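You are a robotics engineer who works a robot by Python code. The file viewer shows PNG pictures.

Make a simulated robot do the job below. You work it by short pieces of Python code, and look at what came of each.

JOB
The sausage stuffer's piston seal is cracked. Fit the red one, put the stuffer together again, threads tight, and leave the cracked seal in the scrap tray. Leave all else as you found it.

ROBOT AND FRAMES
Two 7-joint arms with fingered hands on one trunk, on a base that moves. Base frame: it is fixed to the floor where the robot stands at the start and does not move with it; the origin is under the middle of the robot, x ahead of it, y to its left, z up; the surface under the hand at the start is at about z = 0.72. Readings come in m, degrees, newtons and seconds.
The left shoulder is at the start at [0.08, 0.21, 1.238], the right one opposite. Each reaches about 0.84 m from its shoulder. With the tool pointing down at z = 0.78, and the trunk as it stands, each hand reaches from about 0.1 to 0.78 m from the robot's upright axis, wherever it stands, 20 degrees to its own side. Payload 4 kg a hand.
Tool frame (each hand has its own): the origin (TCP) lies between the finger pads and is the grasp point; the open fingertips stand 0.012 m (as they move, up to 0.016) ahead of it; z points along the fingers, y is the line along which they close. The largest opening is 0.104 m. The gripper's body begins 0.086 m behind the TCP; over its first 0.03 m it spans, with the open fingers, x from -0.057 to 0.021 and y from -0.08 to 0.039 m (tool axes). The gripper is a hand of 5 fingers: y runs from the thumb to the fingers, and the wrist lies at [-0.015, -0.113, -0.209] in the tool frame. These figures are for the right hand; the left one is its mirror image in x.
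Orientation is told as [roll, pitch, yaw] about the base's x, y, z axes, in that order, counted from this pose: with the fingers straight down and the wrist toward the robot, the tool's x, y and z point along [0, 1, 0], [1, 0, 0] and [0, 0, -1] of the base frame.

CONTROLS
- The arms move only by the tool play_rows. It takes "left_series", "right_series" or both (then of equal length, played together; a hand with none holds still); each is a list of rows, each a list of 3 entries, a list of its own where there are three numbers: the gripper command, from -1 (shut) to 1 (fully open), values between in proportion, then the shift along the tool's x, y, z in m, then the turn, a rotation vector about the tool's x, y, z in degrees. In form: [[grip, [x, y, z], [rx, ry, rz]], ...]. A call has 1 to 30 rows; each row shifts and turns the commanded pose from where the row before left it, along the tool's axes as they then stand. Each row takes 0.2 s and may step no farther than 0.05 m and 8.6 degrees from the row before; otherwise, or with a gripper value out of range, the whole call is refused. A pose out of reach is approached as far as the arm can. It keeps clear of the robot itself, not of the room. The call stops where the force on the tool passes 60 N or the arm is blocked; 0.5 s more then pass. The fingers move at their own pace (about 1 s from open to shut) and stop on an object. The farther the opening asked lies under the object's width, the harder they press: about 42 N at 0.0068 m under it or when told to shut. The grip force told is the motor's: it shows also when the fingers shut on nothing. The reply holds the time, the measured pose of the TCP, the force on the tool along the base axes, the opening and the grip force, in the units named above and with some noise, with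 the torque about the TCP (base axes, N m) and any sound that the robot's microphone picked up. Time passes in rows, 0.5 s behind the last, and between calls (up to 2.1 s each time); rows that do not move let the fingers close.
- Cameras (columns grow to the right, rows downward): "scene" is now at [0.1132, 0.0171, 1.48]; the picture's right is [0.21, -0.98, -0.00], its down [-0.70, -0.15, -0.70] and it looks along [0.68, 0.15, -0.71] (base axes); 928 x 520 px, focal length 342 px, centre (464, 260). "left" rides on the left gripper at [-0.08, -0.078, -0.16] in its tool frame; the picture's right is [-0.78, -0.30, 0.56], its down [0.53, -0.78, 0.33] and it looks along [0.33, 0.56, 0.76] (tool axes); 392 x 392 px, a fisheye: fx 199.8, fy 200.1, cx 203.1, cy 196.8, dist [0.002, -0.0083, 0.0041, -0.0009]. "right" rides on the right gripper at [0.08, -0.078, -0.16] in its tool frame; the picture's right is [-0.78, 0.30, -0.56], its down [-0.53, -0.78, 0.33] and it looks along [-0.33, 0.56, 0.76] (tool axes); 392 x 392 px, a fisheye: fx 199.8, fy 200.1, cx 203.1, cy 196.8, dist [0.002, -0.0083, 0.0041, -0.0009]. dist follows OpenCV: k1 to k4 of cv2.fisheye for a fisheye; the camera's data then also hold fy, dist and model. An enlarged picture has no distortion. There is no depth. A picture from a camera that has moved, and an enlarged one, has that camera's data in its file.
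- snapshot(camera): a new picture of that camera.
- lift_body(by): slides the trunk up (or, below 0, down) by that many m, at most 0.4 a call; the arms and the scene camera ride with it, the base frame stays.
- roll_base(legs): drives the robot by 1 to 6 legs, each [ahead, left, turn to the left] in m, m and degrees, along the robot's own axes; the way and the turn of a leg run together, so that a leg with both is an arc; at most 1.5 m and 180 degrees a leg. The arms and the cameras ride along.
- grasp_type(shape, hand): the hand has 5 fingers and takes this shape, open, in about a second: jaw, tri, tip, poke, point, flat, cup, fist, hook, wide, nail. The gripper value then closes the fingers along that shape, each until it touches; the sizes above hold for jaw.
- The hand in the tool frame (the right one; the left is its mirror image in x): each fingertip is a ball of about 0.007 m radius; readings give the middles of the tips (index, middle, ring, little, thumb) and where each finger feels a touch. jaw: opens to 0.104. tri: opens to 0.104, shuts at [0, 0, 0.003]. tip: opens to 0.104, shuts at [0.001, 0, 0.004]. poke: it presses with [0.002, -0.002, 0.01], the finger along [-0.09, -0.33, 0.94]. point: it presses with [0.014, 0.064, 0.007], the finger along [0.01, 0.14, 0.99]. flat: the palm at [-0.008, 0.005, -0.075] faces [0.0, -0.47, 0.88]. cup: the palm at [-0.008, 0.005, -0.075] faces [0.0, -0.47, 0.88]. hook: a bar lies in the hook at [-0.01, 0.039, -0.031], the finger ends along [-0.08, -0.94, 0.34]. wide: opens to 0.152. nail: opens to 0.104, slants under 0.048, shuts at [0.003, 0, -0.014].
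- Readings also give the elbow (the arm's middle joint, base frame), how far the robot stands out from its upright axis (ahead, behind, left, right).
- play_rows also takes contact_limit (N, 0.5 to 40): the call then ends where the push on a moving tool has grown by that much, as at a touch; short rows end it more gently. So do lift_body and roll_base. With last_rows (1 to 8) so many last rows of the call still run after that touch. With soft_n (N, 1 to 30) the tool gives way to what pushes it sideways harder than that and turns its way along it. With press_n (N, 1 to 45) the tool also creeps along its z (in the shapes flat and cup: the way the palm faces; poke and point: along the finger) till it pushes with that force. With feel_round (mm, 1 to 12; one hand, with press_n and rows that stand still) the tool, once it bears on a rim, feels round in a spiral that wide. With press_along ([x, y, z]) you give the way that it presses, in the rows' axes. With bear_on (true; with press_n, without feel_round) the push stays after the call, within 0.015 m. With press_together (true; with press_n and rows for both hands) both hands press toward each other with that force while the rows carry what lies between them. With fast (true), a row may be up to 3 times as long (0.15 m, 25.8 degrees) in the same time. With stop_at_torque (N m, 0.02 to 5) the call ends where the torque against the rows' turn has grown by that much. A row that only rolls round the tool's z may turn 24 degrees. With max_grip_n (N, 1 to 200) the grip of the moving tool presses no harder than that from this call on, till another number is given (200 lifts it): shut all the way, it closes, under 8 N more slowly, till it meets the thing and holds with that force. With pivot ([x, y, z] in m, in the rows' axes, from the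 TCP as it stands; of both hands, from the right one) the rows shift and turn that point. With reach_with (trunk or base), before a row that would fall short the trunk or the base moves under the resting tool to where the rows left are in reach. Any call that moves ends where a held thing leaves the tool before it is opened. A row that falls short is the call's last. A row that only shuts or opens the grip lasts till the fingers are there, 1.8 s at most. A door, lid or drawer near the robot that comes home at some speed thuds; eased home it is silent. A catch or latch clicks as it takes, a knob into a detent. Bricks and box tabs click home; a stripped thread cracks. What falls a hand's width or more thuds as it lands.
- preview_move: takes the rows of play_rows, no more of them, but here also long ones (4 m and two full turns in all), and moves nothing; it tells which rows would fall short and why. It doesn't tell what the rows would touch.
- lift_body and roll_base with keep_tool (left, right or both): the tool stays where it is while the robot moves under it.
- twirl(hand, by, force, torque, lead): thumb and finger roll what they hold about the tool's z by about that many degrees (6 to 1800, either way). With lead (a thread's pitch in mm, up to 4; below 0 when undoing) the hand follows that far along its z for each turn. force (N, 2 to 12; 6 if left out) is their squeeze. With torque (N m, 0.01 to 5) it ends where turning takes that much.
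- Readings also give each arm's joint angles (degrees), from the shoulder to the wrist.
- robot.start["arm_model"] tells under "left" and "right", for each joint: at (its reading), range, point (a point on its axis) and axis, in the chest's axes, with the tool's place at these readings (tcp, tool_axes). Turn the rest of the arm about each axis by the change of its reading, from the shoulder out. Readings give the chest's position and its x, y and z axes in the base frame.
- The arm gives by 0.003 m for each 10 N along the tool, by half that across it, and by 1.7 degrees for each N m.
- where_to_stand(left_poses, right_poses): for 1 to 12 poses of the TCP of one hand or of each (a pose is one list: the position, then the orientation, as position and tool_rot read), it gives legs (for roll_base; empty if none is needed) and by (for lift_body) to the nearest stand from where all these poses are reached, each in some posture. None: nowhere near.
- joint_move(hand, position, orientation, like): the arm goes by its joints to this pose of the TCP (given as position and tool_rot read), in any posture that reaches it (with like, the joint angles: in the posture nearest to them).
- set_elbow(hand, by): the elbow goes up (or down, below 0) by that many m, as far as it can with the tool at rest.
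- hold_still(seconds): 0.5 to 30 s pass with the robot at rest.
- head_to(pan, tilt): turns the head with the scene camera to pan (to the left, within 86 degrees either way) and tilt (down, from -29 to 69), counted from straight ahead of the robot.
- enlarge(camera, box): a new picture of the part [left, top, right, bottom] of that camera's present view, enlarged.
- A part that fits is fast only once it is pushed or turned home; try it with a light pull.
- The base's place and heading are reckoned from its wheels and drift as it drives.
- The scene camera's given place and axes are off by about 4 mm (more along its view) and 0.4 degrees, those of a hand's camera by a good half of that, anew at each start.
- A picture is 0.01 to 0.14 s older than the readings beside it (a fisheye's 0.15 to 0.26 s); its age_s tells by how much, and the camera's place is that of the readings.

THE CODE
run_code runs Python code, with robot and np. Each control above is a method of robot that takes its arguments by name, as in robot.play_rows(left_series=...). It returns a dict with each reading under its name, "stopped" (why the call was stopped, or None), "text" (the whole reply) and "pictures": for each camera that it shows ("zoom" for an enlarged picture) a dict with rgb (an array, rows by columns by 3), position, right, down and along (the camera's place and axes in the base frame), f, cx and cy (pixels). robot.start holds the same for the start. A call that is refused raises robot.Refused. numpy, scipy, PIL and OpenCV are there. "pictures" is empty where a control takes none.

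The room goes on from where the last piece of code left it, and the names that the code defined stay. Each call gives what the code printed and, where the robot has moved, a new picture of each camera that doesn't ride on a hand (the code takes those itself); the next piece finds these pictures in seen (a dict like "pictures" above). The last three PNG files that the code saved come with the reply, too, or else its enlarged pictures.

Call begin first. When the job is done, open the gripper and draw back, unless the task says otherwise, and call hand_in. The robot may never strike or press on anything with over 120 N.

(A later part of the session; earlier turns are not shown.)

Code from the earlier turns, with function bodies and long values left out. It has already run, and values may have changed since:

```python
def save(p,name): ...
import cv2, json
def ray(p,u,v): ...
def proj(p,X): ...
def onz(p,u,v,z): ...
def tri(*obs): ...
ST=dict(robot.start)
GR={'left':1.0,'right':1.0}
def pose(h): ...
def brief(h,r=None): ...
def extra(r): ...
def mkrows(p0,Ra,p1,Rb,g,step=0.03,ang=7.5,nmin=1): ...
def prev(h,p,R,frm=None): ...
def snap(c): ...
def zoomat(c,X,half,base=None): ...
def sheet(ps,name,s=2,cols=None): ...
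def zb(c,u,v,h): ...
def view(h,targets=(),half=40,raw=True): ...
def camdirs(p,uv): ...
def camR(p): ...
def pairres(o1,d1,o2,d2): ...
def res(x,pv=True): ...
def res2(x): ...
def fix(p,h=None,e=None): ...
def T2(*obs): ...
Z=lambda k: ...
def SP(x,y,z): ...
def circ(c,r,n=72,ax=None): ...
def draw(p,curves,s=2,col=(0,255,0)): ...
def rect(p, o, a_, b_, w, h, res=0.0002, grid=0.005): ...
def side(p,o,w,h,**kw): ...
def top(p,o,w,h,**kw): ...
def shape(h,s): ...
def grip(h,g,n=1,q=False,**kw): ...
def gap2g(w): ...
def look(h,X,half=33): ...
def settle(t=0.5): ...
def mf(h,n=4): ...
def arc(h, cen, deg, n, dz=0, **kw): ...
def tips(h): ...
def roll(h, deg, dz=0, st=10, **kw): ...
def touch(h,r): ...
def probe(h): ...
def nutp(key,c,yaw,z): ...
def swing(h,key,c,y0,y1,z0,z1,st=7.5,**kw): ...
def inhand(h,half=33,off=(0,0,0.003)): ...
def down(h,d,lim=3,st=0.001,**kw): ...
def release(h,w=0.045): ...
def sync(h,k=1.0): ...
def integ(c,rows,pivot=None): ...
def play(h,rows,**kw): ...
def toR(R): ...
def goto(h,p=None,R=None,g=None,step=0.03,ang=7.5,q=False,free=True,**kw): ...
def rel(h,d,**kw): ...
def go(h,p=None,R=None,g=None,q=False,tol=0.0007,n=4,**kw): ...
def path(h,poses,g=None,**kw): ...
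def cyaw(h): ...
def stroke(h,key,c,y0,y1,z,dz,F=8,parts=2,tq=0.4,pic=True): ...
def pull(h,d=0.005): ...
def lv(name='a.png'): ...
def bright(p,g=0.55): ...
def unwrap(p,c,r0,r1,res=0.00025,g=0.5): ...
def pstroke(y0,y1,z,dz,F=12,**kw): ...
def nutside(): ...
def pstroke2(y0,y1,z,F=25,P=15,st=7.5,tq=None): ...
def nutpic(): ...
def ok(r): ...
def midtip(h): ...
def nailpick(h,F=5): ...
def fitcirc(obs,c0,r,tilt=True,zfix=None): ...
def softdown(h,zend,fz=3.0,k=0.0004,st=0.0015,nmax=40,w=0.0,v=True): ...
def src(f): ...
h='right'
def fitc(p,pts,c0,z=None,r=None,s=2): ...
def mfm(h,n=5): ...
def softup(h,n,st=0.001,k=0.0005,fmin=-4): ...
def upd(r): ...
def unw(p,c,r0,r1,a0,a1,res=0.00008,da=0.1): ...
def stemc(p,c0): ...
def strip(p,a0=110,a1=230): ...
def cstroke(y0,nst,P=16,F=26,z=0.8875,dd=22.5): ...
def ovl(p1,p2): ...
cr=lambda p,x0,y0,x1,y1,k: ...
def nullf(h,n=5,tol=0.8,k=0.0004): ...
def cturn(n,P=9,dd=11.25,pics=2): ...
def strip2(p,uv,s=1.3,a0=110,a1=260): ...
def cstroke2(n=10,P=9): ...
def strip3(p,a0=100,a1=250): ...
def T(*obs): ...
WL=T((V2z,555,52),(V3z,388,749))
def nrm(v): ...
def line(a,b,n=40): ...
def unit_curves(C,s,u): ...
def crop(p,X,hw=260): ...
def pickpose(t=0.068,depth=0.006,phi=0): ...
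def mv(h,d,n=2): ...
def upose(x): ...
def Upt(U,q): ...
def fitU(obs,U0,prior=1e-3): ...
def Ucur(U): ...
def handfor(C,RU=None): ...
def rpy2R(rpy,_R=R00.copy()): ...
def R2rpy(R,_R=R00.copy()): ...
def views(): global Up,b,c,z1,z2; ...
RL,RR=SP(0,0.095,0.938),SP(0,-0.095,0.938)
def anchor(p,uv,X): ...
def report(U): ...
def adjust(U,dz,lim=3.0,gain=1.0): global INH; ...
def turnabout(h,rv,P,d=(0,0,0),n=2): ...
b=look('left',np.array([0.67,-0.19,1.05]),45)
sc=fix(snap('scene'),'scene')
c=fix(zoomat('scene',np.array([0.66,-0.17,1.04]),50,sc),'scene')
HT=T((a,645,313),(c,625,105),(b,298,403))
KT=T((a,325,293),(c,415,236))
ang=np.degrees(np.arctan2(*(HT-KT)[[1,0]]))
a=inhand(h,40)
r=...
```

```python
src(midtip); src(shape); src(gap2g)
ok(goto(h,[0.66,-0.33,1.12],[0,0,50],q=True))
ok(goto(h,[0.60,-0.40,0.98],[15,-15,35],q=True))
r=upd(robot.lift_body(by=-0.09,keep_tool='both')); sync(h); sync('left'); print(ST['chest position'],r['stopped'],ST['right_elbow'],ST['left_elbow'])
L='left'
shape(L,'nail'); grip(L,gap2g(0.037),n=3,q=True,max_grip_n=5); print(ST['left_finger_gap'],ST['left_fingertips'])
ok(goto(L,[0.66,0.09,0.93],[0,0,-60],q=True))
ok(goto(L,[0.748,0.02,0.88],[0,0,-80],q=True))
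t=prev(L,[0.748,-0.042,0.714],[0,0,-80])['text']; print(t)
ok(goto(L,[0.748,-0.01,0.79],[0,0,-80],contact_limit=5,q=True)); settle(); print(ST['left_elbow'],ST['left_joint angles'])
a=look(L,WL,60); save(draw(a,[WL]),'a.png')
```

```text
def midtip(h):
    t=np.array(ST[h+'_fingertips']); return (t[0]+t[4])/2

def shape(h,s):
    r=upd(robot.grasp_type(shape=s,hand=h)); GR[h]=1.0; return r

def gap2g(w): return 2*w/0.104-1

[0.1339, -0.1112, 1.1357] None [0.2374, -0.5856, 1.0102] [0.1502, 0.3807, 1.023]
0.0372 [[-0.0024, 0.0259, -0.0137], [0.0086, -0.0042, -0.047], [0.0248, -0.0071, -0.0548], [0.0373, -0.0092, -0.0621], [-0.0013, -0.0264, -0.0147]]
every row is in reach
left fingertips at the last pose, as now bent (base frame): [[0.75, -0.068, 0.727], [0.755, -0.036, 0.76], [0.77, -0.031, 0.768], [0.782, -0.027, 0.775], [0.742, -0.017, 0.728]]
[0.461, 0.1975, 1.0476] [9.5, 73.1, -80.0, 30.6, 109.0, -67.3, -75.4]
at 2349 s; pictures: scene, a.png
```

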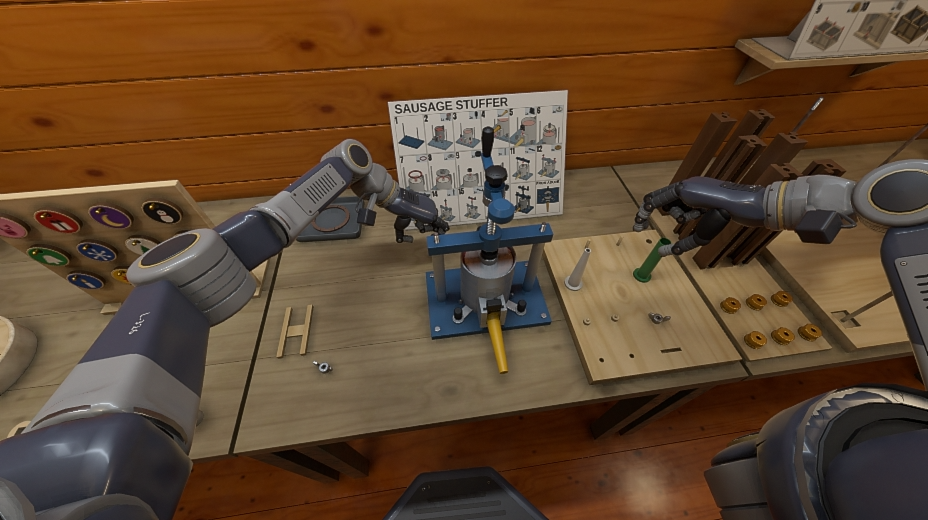

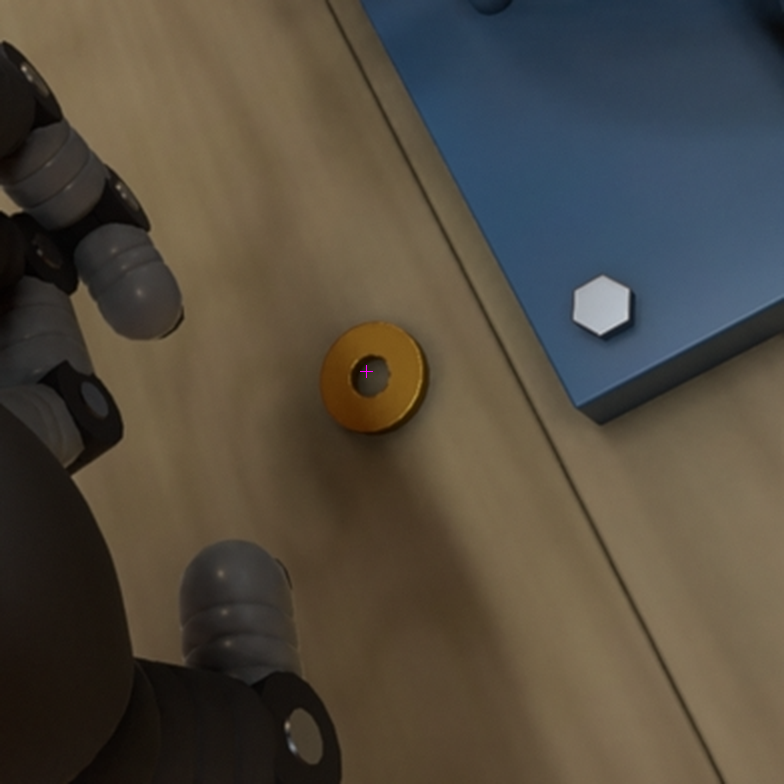

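```python
W=onz(a,372/2,376/2,0.7235); print(W)
Rw=toR([0,0,-80]); mt=midtip(L); mt[2]=0; print(mt)
tgt=np.array([W[0],W[1],0.728])-Rw@mt
ok(goto(L,tgt+[0,0,0.03],Rw,step=0.01,contact_limit=5,q=True))
go(L,tgt,Rw,n=2,step=0.005,contact_limit=4)
a=look(L,W,33); p,R=pose(L); m=p+R@midtip(L); save(draw(a,[circ([m[0],m[1],0.7235],0.0125)]),'a.png'); print(m)
```

```text
[ 0.7482 -0.0417  0.7235]
[-0.0018 -0.0003  0.    ]
left t 2355.6 p [0.7514, -0.0417, 0.7297] rot [0.0, 0.1, -80.0] F [-0.2, -0.1, 0.4] M [0.03, 0.02, 0.04] gap 0.037 gf 0.1 stop: None
   err mm [ 1.4 -0.   1.7] iters 2
[ 0.7495 -0.0418  0.7439]
at 2356 s; pictures: scene, a.png
```

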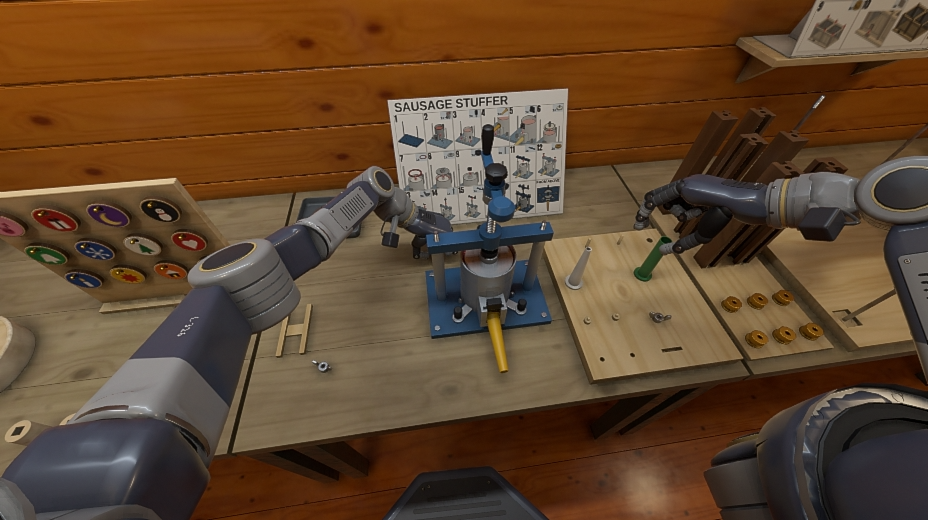

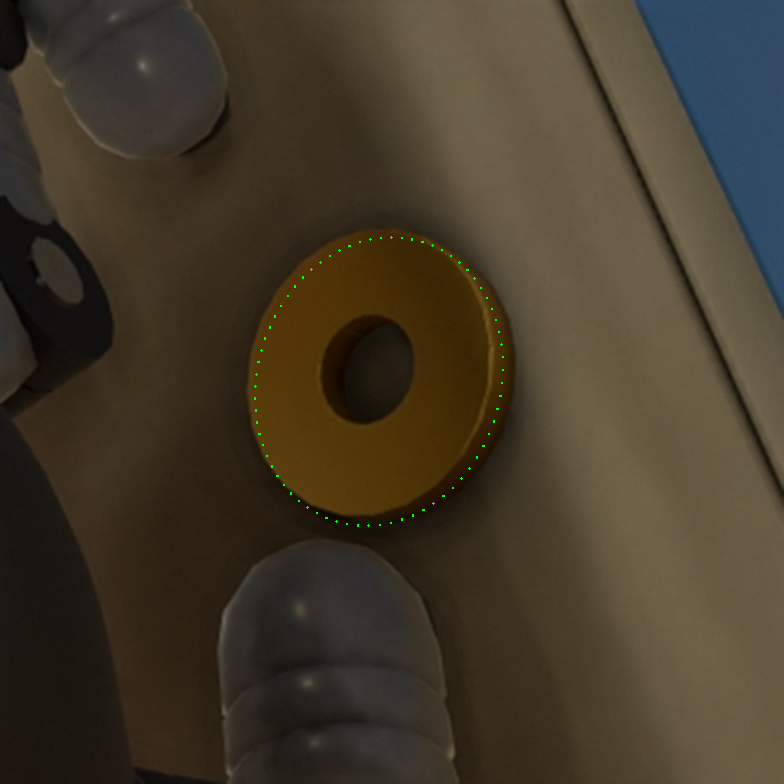

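```python
sync(L); play(L,[[GR[L],[0.0001,0.0002,0.003],[0,0,0]]]*4); settle(); brief(L)
a0=look(L,W,33); p,R=pose(L); m=p+R@midtip(L); a0=draw(a0,[circ([m[0],m[1],0.7235],0.0125)])
nailpick(L,5)
a1=inhand(L,33,(0,0,-0.008))
sync(L); play(L,[[-1,[0,0,-0.004],[0,0,0]]]*3); settle(); brief(L); print(ST['left_touch'],ST['left_fingertips'])
a2=inhand(L,33,(0,0,-0.008))
sheet([dict(rgb=cv2.resize(a0['rgb'],(392,392))),a1,a2],'a.png',1.35)
```

```text
left t 2357.3 p [0.7514, -0.0415, 0.7181] rot [0.0, 0.0, -80.0] F [1.1, -0.5, 0.9] M [0.0, -0.02, 0.04] gap 0.037 gf 0.1 stop: None
left t 2358.9 p [0.7501, -0.0413, 0.7124] rot [0.0, -0.1, -80.0] F [-0.5, 0.0, 4.3] M [-0.03, -0.01, -0.02] gap 0.0373 gf 0.0 stop: None
  touch [[-0.0051, 0.0223, -0.0069], None, None, None, [-0.0014, -0.0258, -0.0063]]
left t 2360.6 p [0.75, -0.0418, 0.7134] rot [0.0, 0.1, -79.9] F [1.1, 0.1, 3.3] M [0.04, 0.04, 0.02] gap 0.0192 gf 4.9 stop: None
  touch [[-0.0035, 0.0124, -0.0088], None, None, None, [-0.0008, -0.013, -0.0094]] [-0.0032, 0.0158, -0.0141] [-0.0021, -0.0181, -0.015]
left t 2362.2 p [0.7509, -0.0416, 0.725] rot [0.0, 0.1, -80.0] F [-0.7, -0.5, -0.1] M [0.02, -0.04, 0.0] gap 0.0185 gf 4.7 stop: None
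[[-0.0041, 0.0111, -0.0078], None, None, None, [-0.0013, -0.0125, -0.008]] [[-0.0032, 0.0158, -0.0141], [0.0088, -0.0036, -0.0568], [0.0252, -0.005, -0.0639], [0.0372, -0.0057, -0.0691], [-0.0031, -0.0187, -0.0142]]
at 2362 s; pictures: scene, a.png
```

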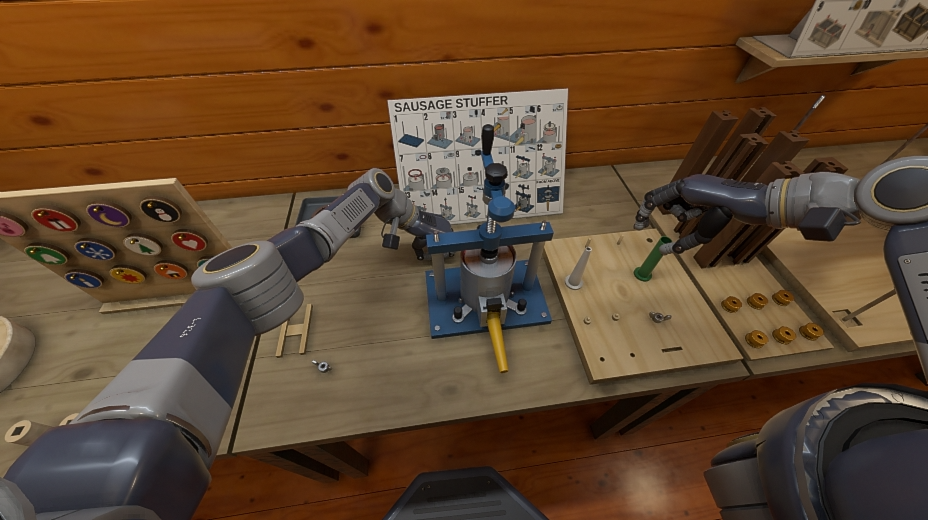

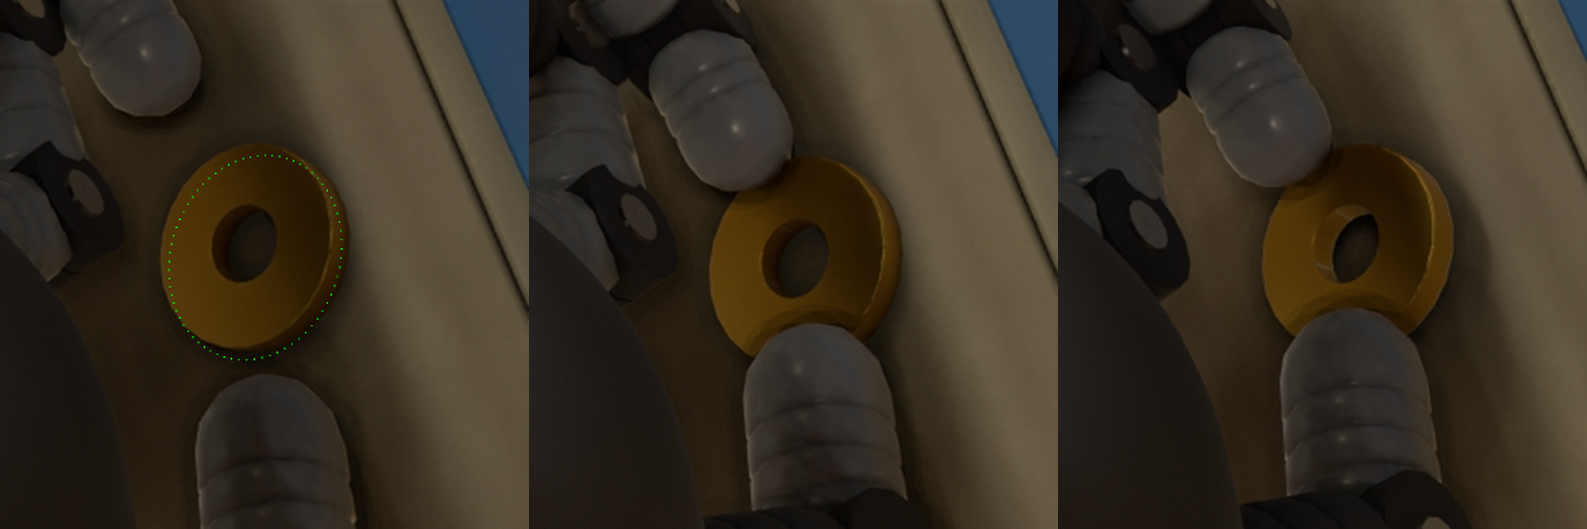

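```python
settle(5); print(ST['left_touch'],ST['left_finger_gap'])
a3=inhand(L,33,(0,0,-0.008))
sheet([bright(a2,0.6),bright(a3,0.6)],'a.png',2)
```

```text
[[0.0004, 0.0097, -0.0081], None, None, None, [-0.0008, -0.0135, -0.0076]] 0.018
at 2367 s; pictures: scene, a.png
```

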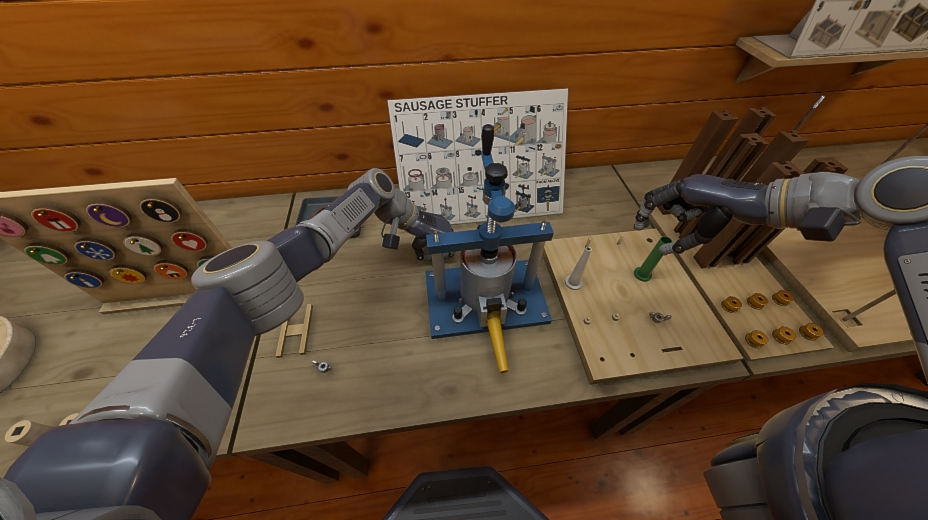

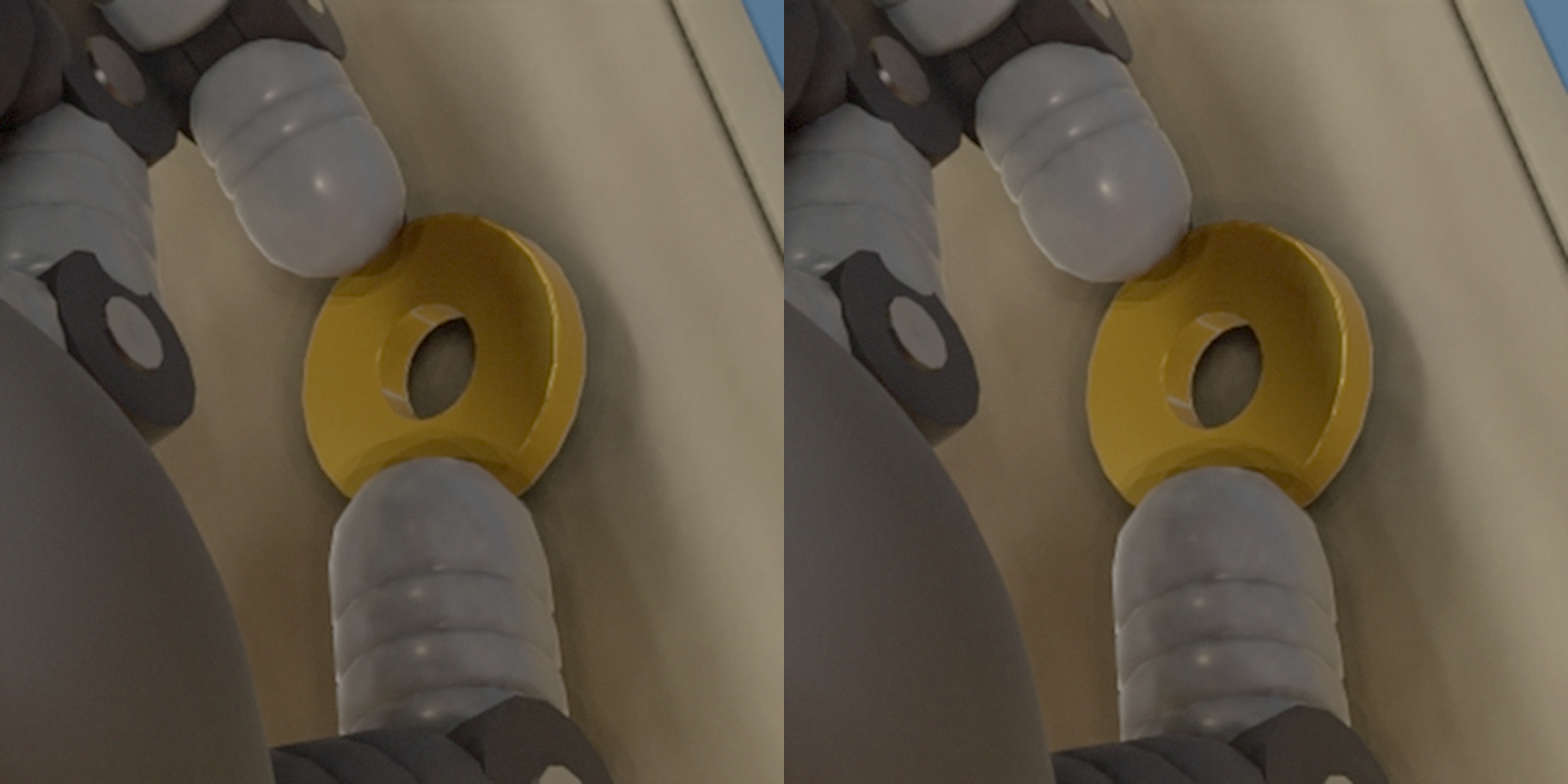

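```python
p,R=pose(L)
outer=[(450,222),(515,243),(553,310),(558,375),(535,455),(303,400),(315,325),(325,475)]; inner=[(435,311),(478,350),(465,405),(425,428),(379,380),(395,332)]
x,e=fitcirc([(a3,outer,0.0125,2),(a3,inner,0.0046,2)],p+[0,0,0.01],0.0125); n=nrm([x[3],x[4],1]); print(x,e); WIN=R.T@(x[:3]-p); WN=R.T@n; print(WIN,WN,np.degrees(np.arccos(n[2])))
sync(L)
ok(goto(L,[0.745,0.01,0.76],step=0.01,q=True))
ok(goto(L,[0.72,0.03,0.95],[0,0,-75],step=0.015,q=True))
print(ST['left_touch'])
ok(goto(L,[0.645,-0.02,0.965],[0,0,-70],step=0.012,q=True)); settle(); brief(L); print(ST['left_touch'],ST['left_elbow'])
a=look(L,RL+[0,0.015,0.01],50); save(draw(bright(a,0.7),[]),'a.png')
```

```text
[ 0.7471 -0.0403  0.7335  0.0163  0.0323] 0.00017834907325147
[-0.0035 -0.002  -0.0085] [ 0.0217 -0.0307 -0.9993] 2.0738987727298115
[[-0.0003, 0.0099, -0.0079], None, None, None, [-0.0011, -0.0131, -0.0078]]
left t 2374.7 p [0.6434, -0.0189, 0.9648] rot [0.2, -0.1, -70.3] F [-0.5, 0.2, -1.2] M [-0.01, 0.02, -0.01] gap 0.0179 gf 4.6 stop: None
[[0.0002, 0.0104, -0.0082], None, None, None, [-0.0001, -0.0127, -0.0087]] [0.409, 0.3072, 1.1284]
at 2375 s; pictures: scene, a.png
```

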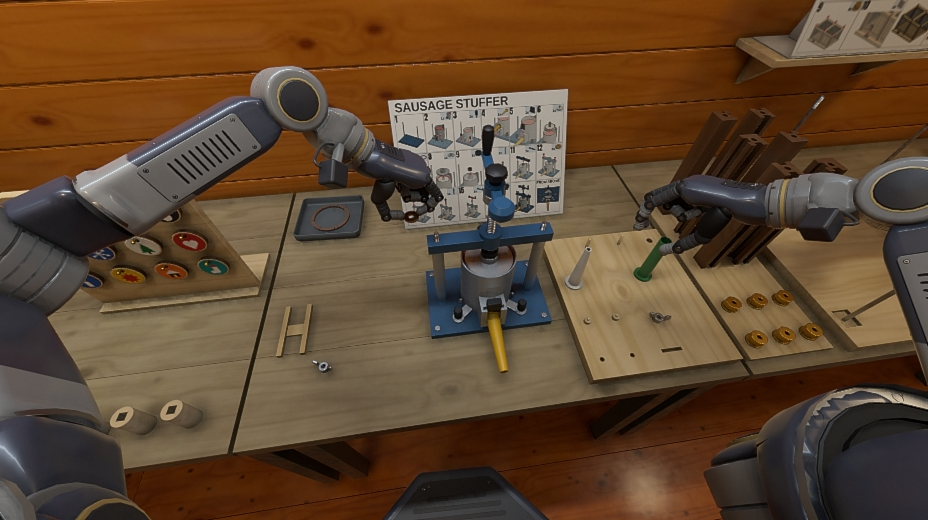

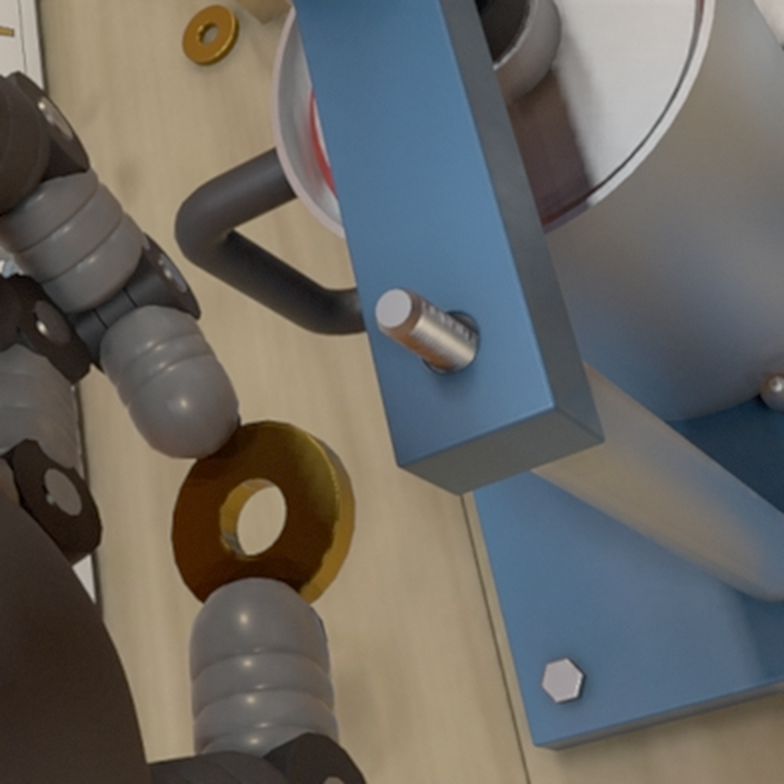

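```python
Xr=onz(a,393/2,308/2,0.938); print(Xr,RL)
Rw=toR([0,0,-70])
tgt=np.array([Xr[0],Xr[1],0.9465])-Rw@WIN; print(tgt)
ok(goto(L,tgt+[0,0,0.015],Rw,step=0.008,contact_limit=3,q=True))
go(L,tgt,Rw,n=1,step=0.003,contact_limit=2)
def wview(hh,X):
    global a,c
    a=look(hh,X+[0,0,0.004],33); sc=fix(snap('scene'),'scene'); c=fix(zoomat('scene',X,43,sc),'scene')
    save(draw(bright(a,0.7),[]),'a.png'); u,v=proj(c,X); save(dict(rgb=cv2.resize(bright(c,0.7)['rgb'][int(v)-100:int(v)+100,int(u)-130:int(u)+130],None,fx=3,fy=3,interpolation=cv2.INTER_CUBIC)),'b.png'); print('crop origin',int(u)-130,int(v)-100)
wview(L,RL)
```

```text
[ 0.6374 -0.0585  0.938 ] [ 0.6353 -0.0582  0.938 ]
[ 0.6414 -0.0592  0.938 ]
left t 2380.5 p [0.6415, -0.0594, 0.937] rot [0.1, -0.1, -69.7] F [-0.3, -0.7, 0.1] M [0.02, 0.03, -0.01] gap 0.0179 gf 4.3 stop: None
   err mm [ 0.1 -0.2 -1. ] iters 1
crop origin 334 161
at 2381 s; pictures: scene, a.png, b.png
```

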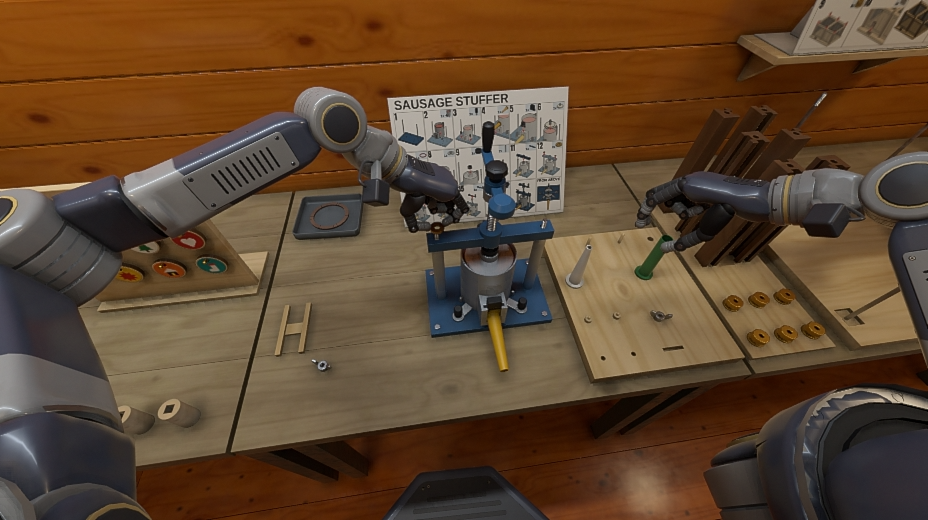

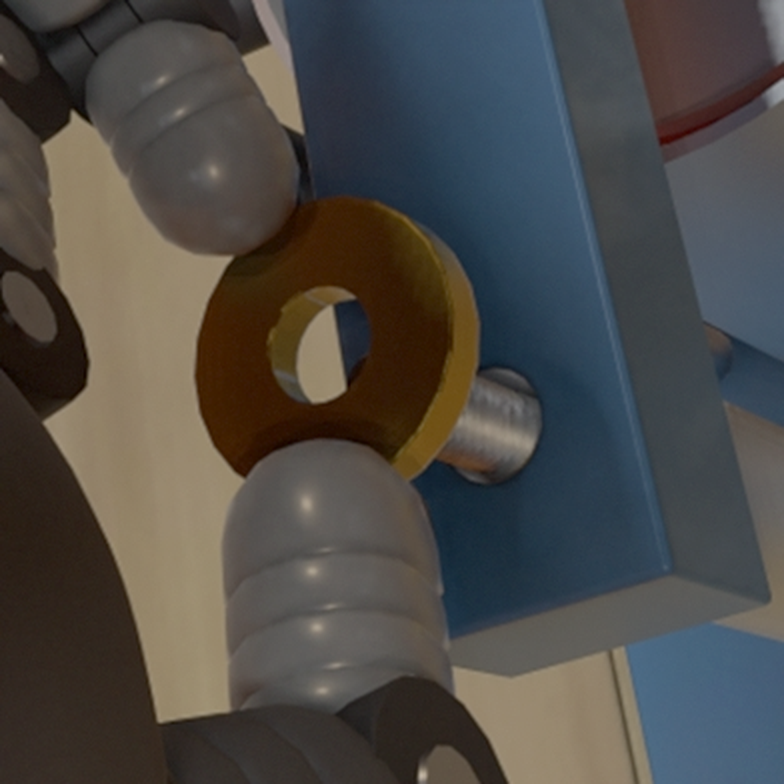

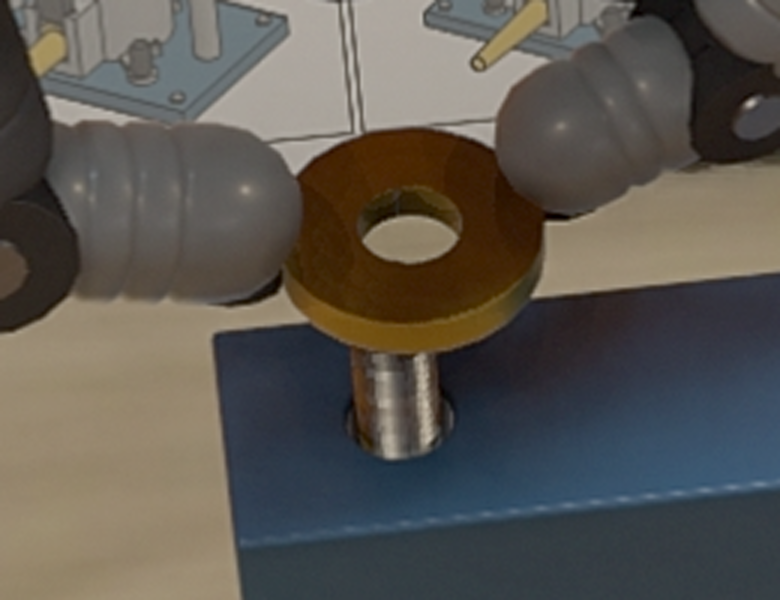

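```python
p,R=pose(L)
x,e=fitc(a,[(345,197),(420,232),(452,310),(447,370),(415,435),(196,370),(210,295),(222,445)],p+[0,0,0.008],r=0.0125); print(x,e)
xh=onz(a,320/2,345/2,x[2]); rb=onz(a,493/2,427/2,0.922); print('hand',np.round((xh-rb)*1000,1),rb)
sw=(334+410/3,161+224/3); sr=(334+398/3,161+423/3)
for zz in (x[2],x[2]+0.002): print('scene',np.round((onz(c,*sw,zz)-onz(c,*sr,0.922))*1000,1))
print(onz(c,*sr,0.922), a['position'],c['position'])
```

```text
[ 0.64   -0.0607  0.9442  0.0125] 0.12
hand [ 3.8 -3.3 22.2] [ 0.6362 -0.0572  0.922 ]
scene [ 4.9 -2.1 22.2]
scene [ 3.  -2.4 24.2]
[ 0.6346 -0.058   0.922 ] [ 0.5412 -0.0135  1.0968] [ 0.2384 -0.1107  1.3611]
at 2381 s; pictures: none, as the robot has not moved
```

```python
sync(L); mv(L,[-0.003,0.0025,0],2); settle(); brief(L)
wview(L,RL)
```

```text
left t 2381.9 p [0.6373, -0.0583, 0.9386] rot [0.1, -0.1, -69.7] F [-0.3, -0.4, -0.6] M [-0.02, 0.0, 0.0] gap 0.0179 gf 5.1 stop: None
crop origin 334 161
at 2382 s; pictures: scene, a.png, b.png
```

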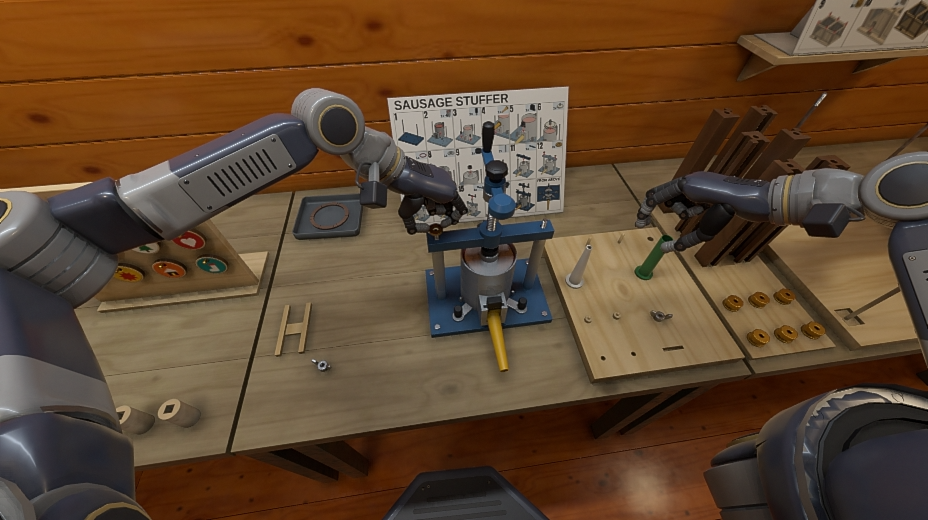

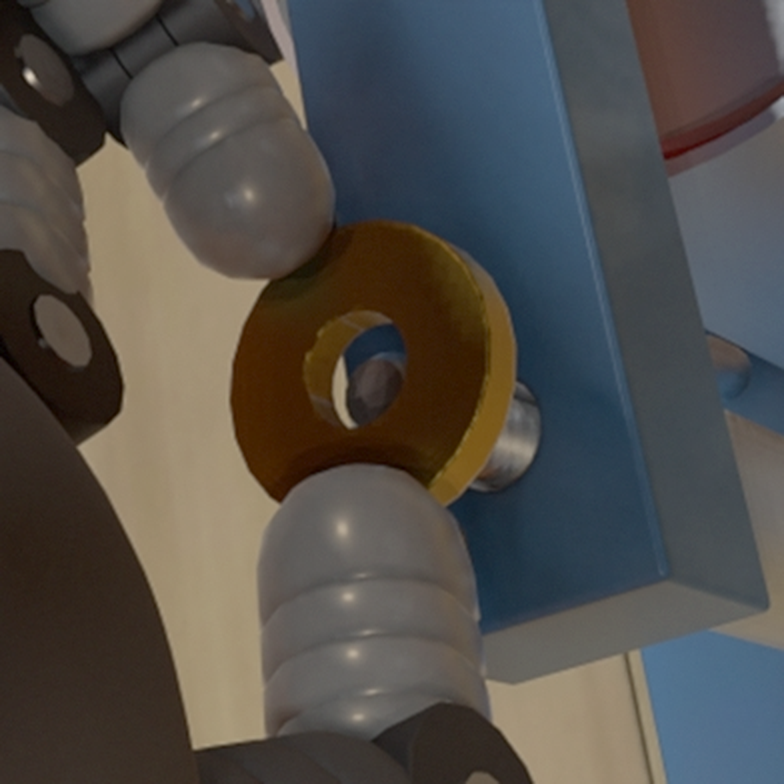

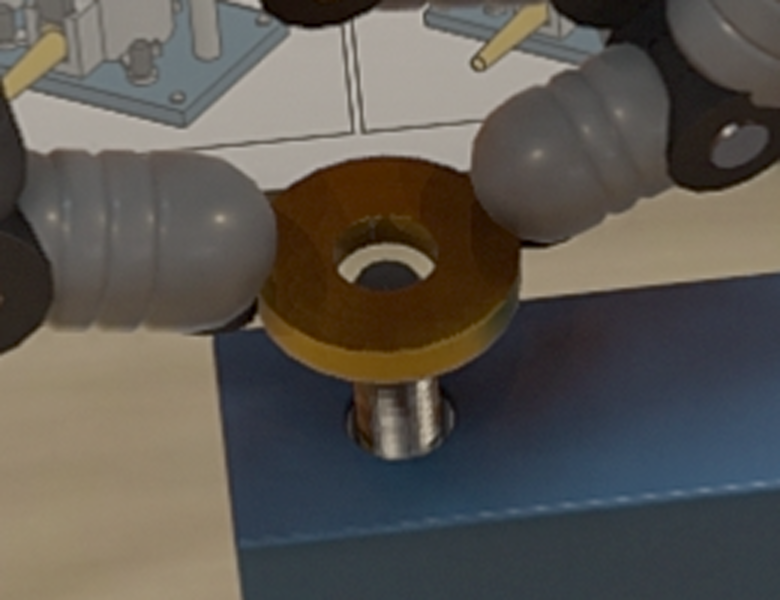

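```python
play(L,[[-1,[0,-0.0005,0.0005],[0,0,0]]])
for i in range(4):
    f=mf(L,3); print(np.round(pose(L)[0],4),np.round(f,1),ST['left_finger_gap'])
    if f[2]>1.0: break
    mv(L,[0,0,-0.0013],1)
settle(); wview(L,RL)
```

```text
[ 0.6391 -0.0587  0.936 ] [-0.2 -0.2  0.1] 0.0179
[ 0.6378 -0.0562  0.9354] [-0.2 -0.   0. ] 0.0175
[ 0.6385 -0.0571  0.9348] [0.1 0.3 0.8] 0.0176
[ 0.637  -0.0573  0.9325] [ 1.6 -0.6  2. ] 0.0181
crop origin 333 161
at 2387 s; pictures: scene, a.png, b.png
```

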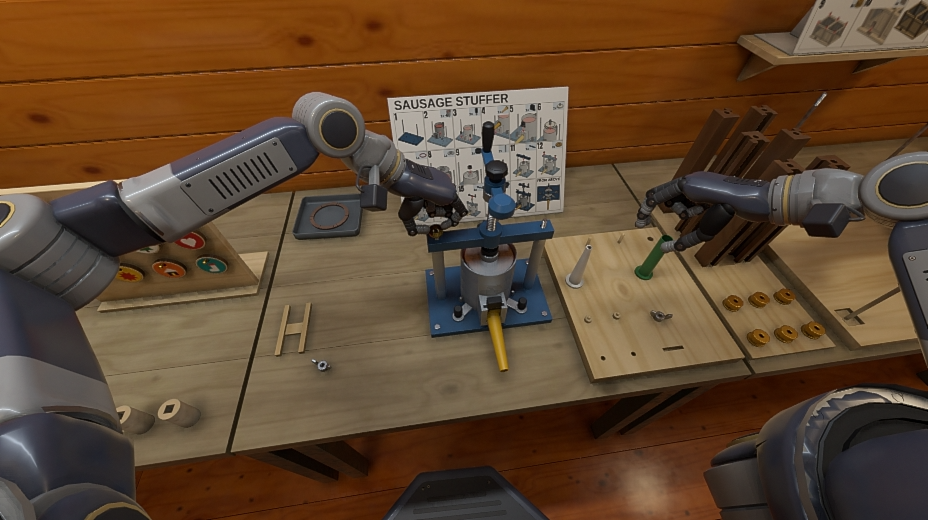

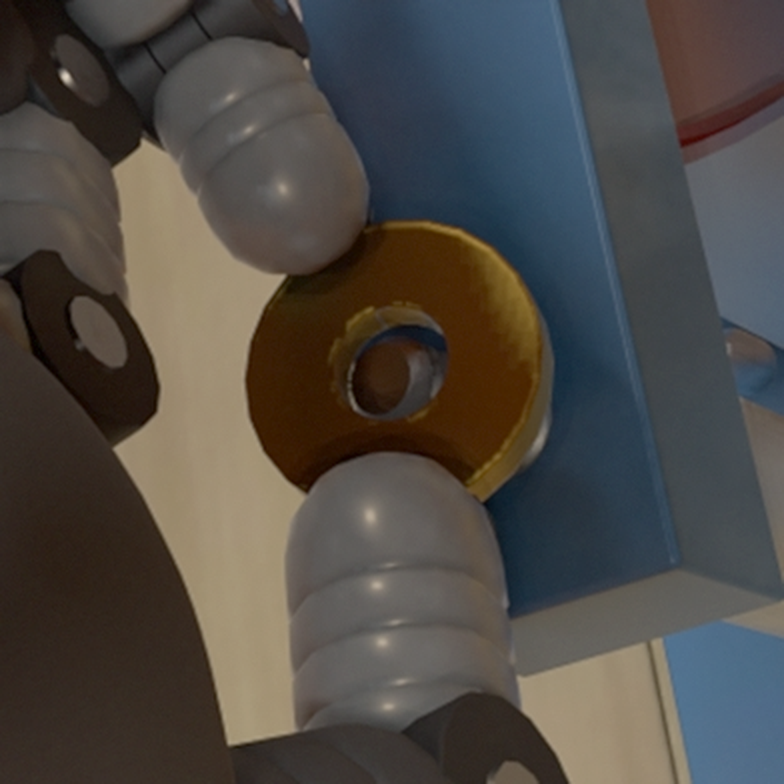

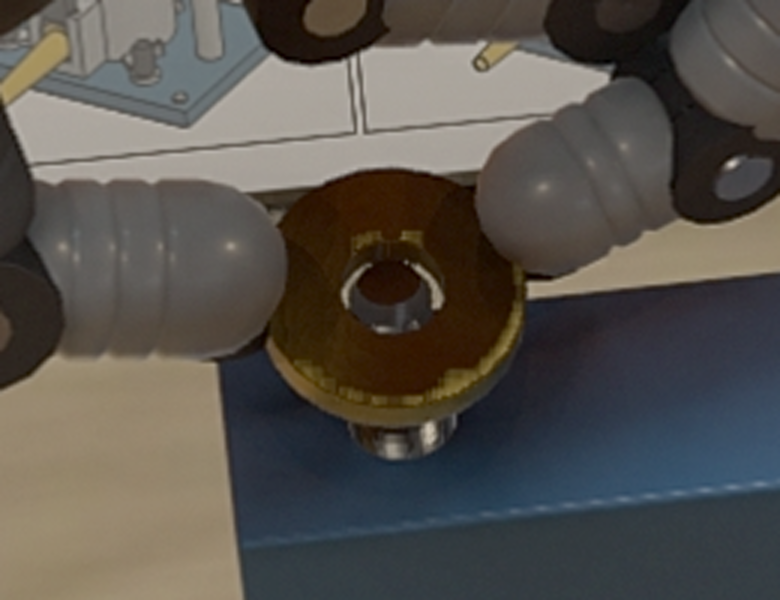

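```python
mv(L,[0.0013,-0.0002,0],1)
for i in range(3):
    f=mf(L,3); print(np.round(pose(L)[0],4),np.round(f,1),ST['left_finger_gap'])
    if np.linalg.norm(f[:2])<0.6: break
    mv(L,np.r_[np.clip(0.0005*f[:2],-0.0008,0.0008),0],1)
settle(); wview(L,RL)
```

```text
[ 0.6385 -0.0576  0.9338] [-0.2 -0.1 -0.5] 0.0181
crop origin 334 161
at 2389 s; pictures: scene, a.png, b.png
```

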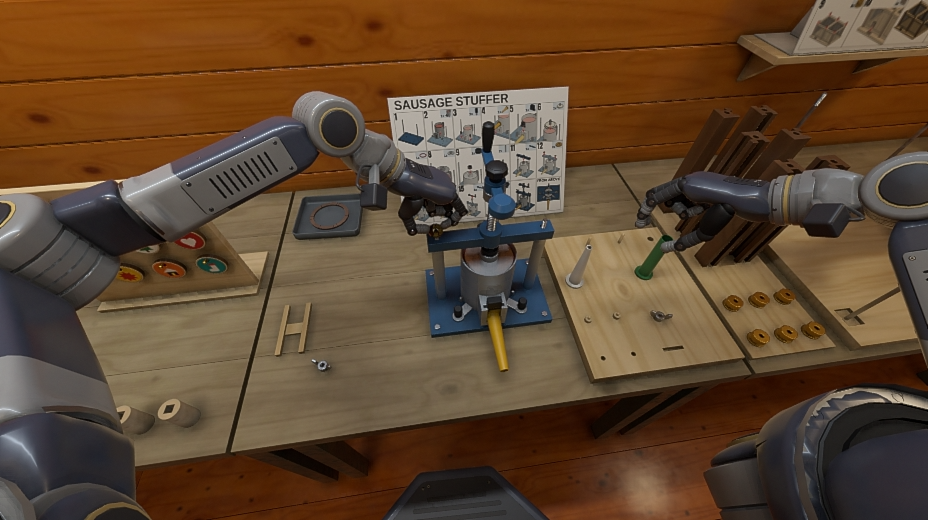

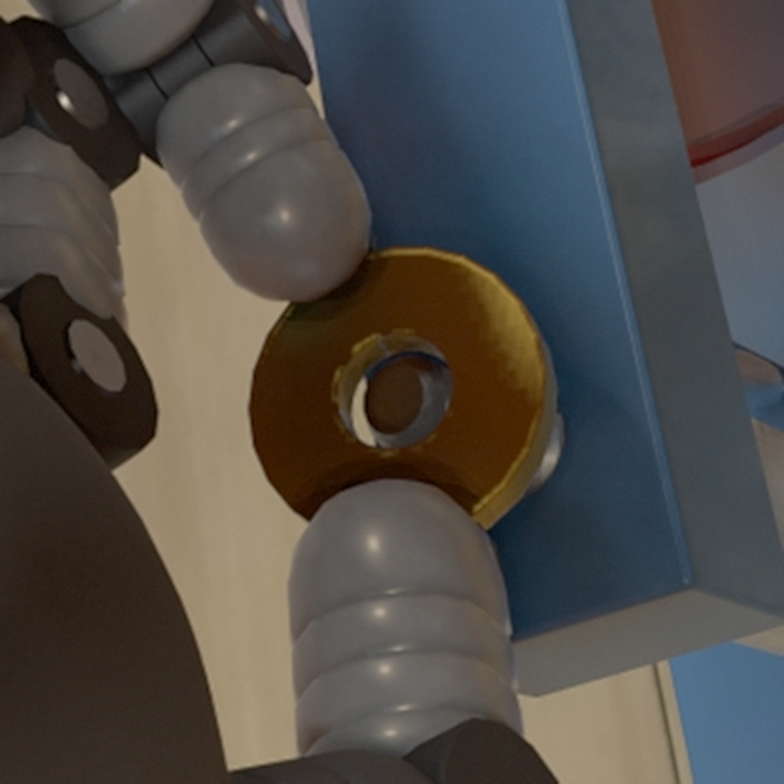

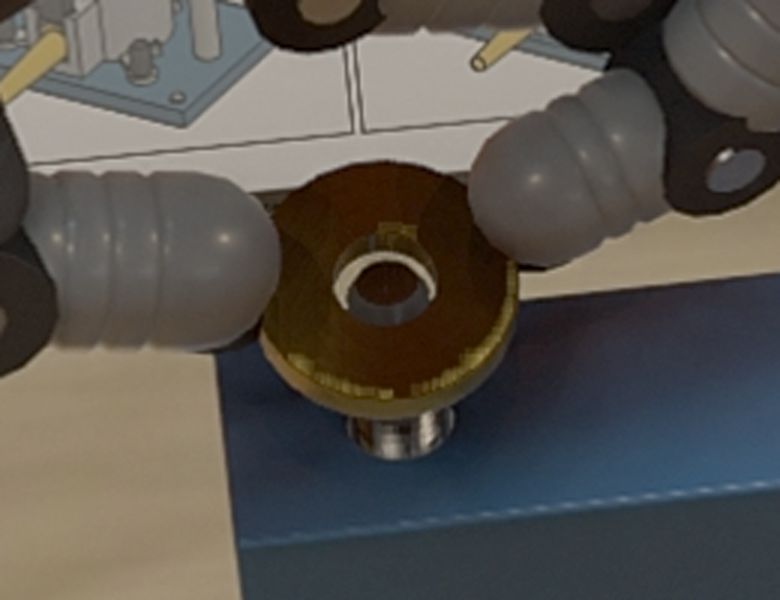

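```python
for i in range(22):
    f=mf(L,3); print(np.round(pose(L)[0],4),np.round(f,1),ST['left_finger_gap'])
    if pose(L)[0][2]<0.9165 or (f[2]>1.5 and (np.linalg.norm(f[:2])<0.8 or f[2]>3)): break
    lat=np.clip(0.0005*np.where(abs(f[:2])>0.35,f[:2],0),-0.0008,0.0008)
    mv(L,np.r_[lat,-0.0012 if f[2]<1.2 else 0],1)
settle(); wview(L,RL)
```

```text
[ 0.6385 -0.0576  0.9338] [-0.3  0.3  0. ] 0.0174
[ 0.6388 -0.0578  0.933 ] [ 0.1 -0.2  0. ] 0.0174
[ 0.6382 -0.0578  0.9303] [-0.1 -0.3 -0.1] 0.0174
[ 0.6385 -0.0571  0.9289] [-0.2 -0.4 -0. ] 0.0174
[ 0.6388 -0.0582  0.9275] [ 1.9 -0.9  0.1] 0.0188
[ 0.6396 -0.0579  0.9267] [-0.3  0.  -0.2] 0.0188
[ 0.6406 -0.0586  0.9268] [-1.4  0.6 -0.2] 0.0187
[ 0.6403 -0.0579  0.9247] [-1.2  0.2  0.1] 0.0188
[ 0.6393 -0.0581  0.9233] [-0.2  0.2 -0.1] 0.0188
[ 0.6387 -0.0585  0.923 ] [ 0.4 -0.3 -0.2] 0.0188
[ 0.638  -0.0585  0.9207] [0.1 0.4 0.1] 0.0158
[ 0.6381 -0.0584  0.9202] [ 0.2 -0.2  0.6] 0.0158
[ 0.6396 -0.0567  0.9177] [ 0.  -0.   0.3] 0.0161
[ 0.639  -0.0566  0.9174] [ 0.8 -0.2  1. ] 0.0161
[ 0.6388 -0.0566  0.9162] [ 0.3 -0.5  1.8] 0.0165
crop origin 334 160
at 2407 s; pictures: scene, a.png, b.png
```

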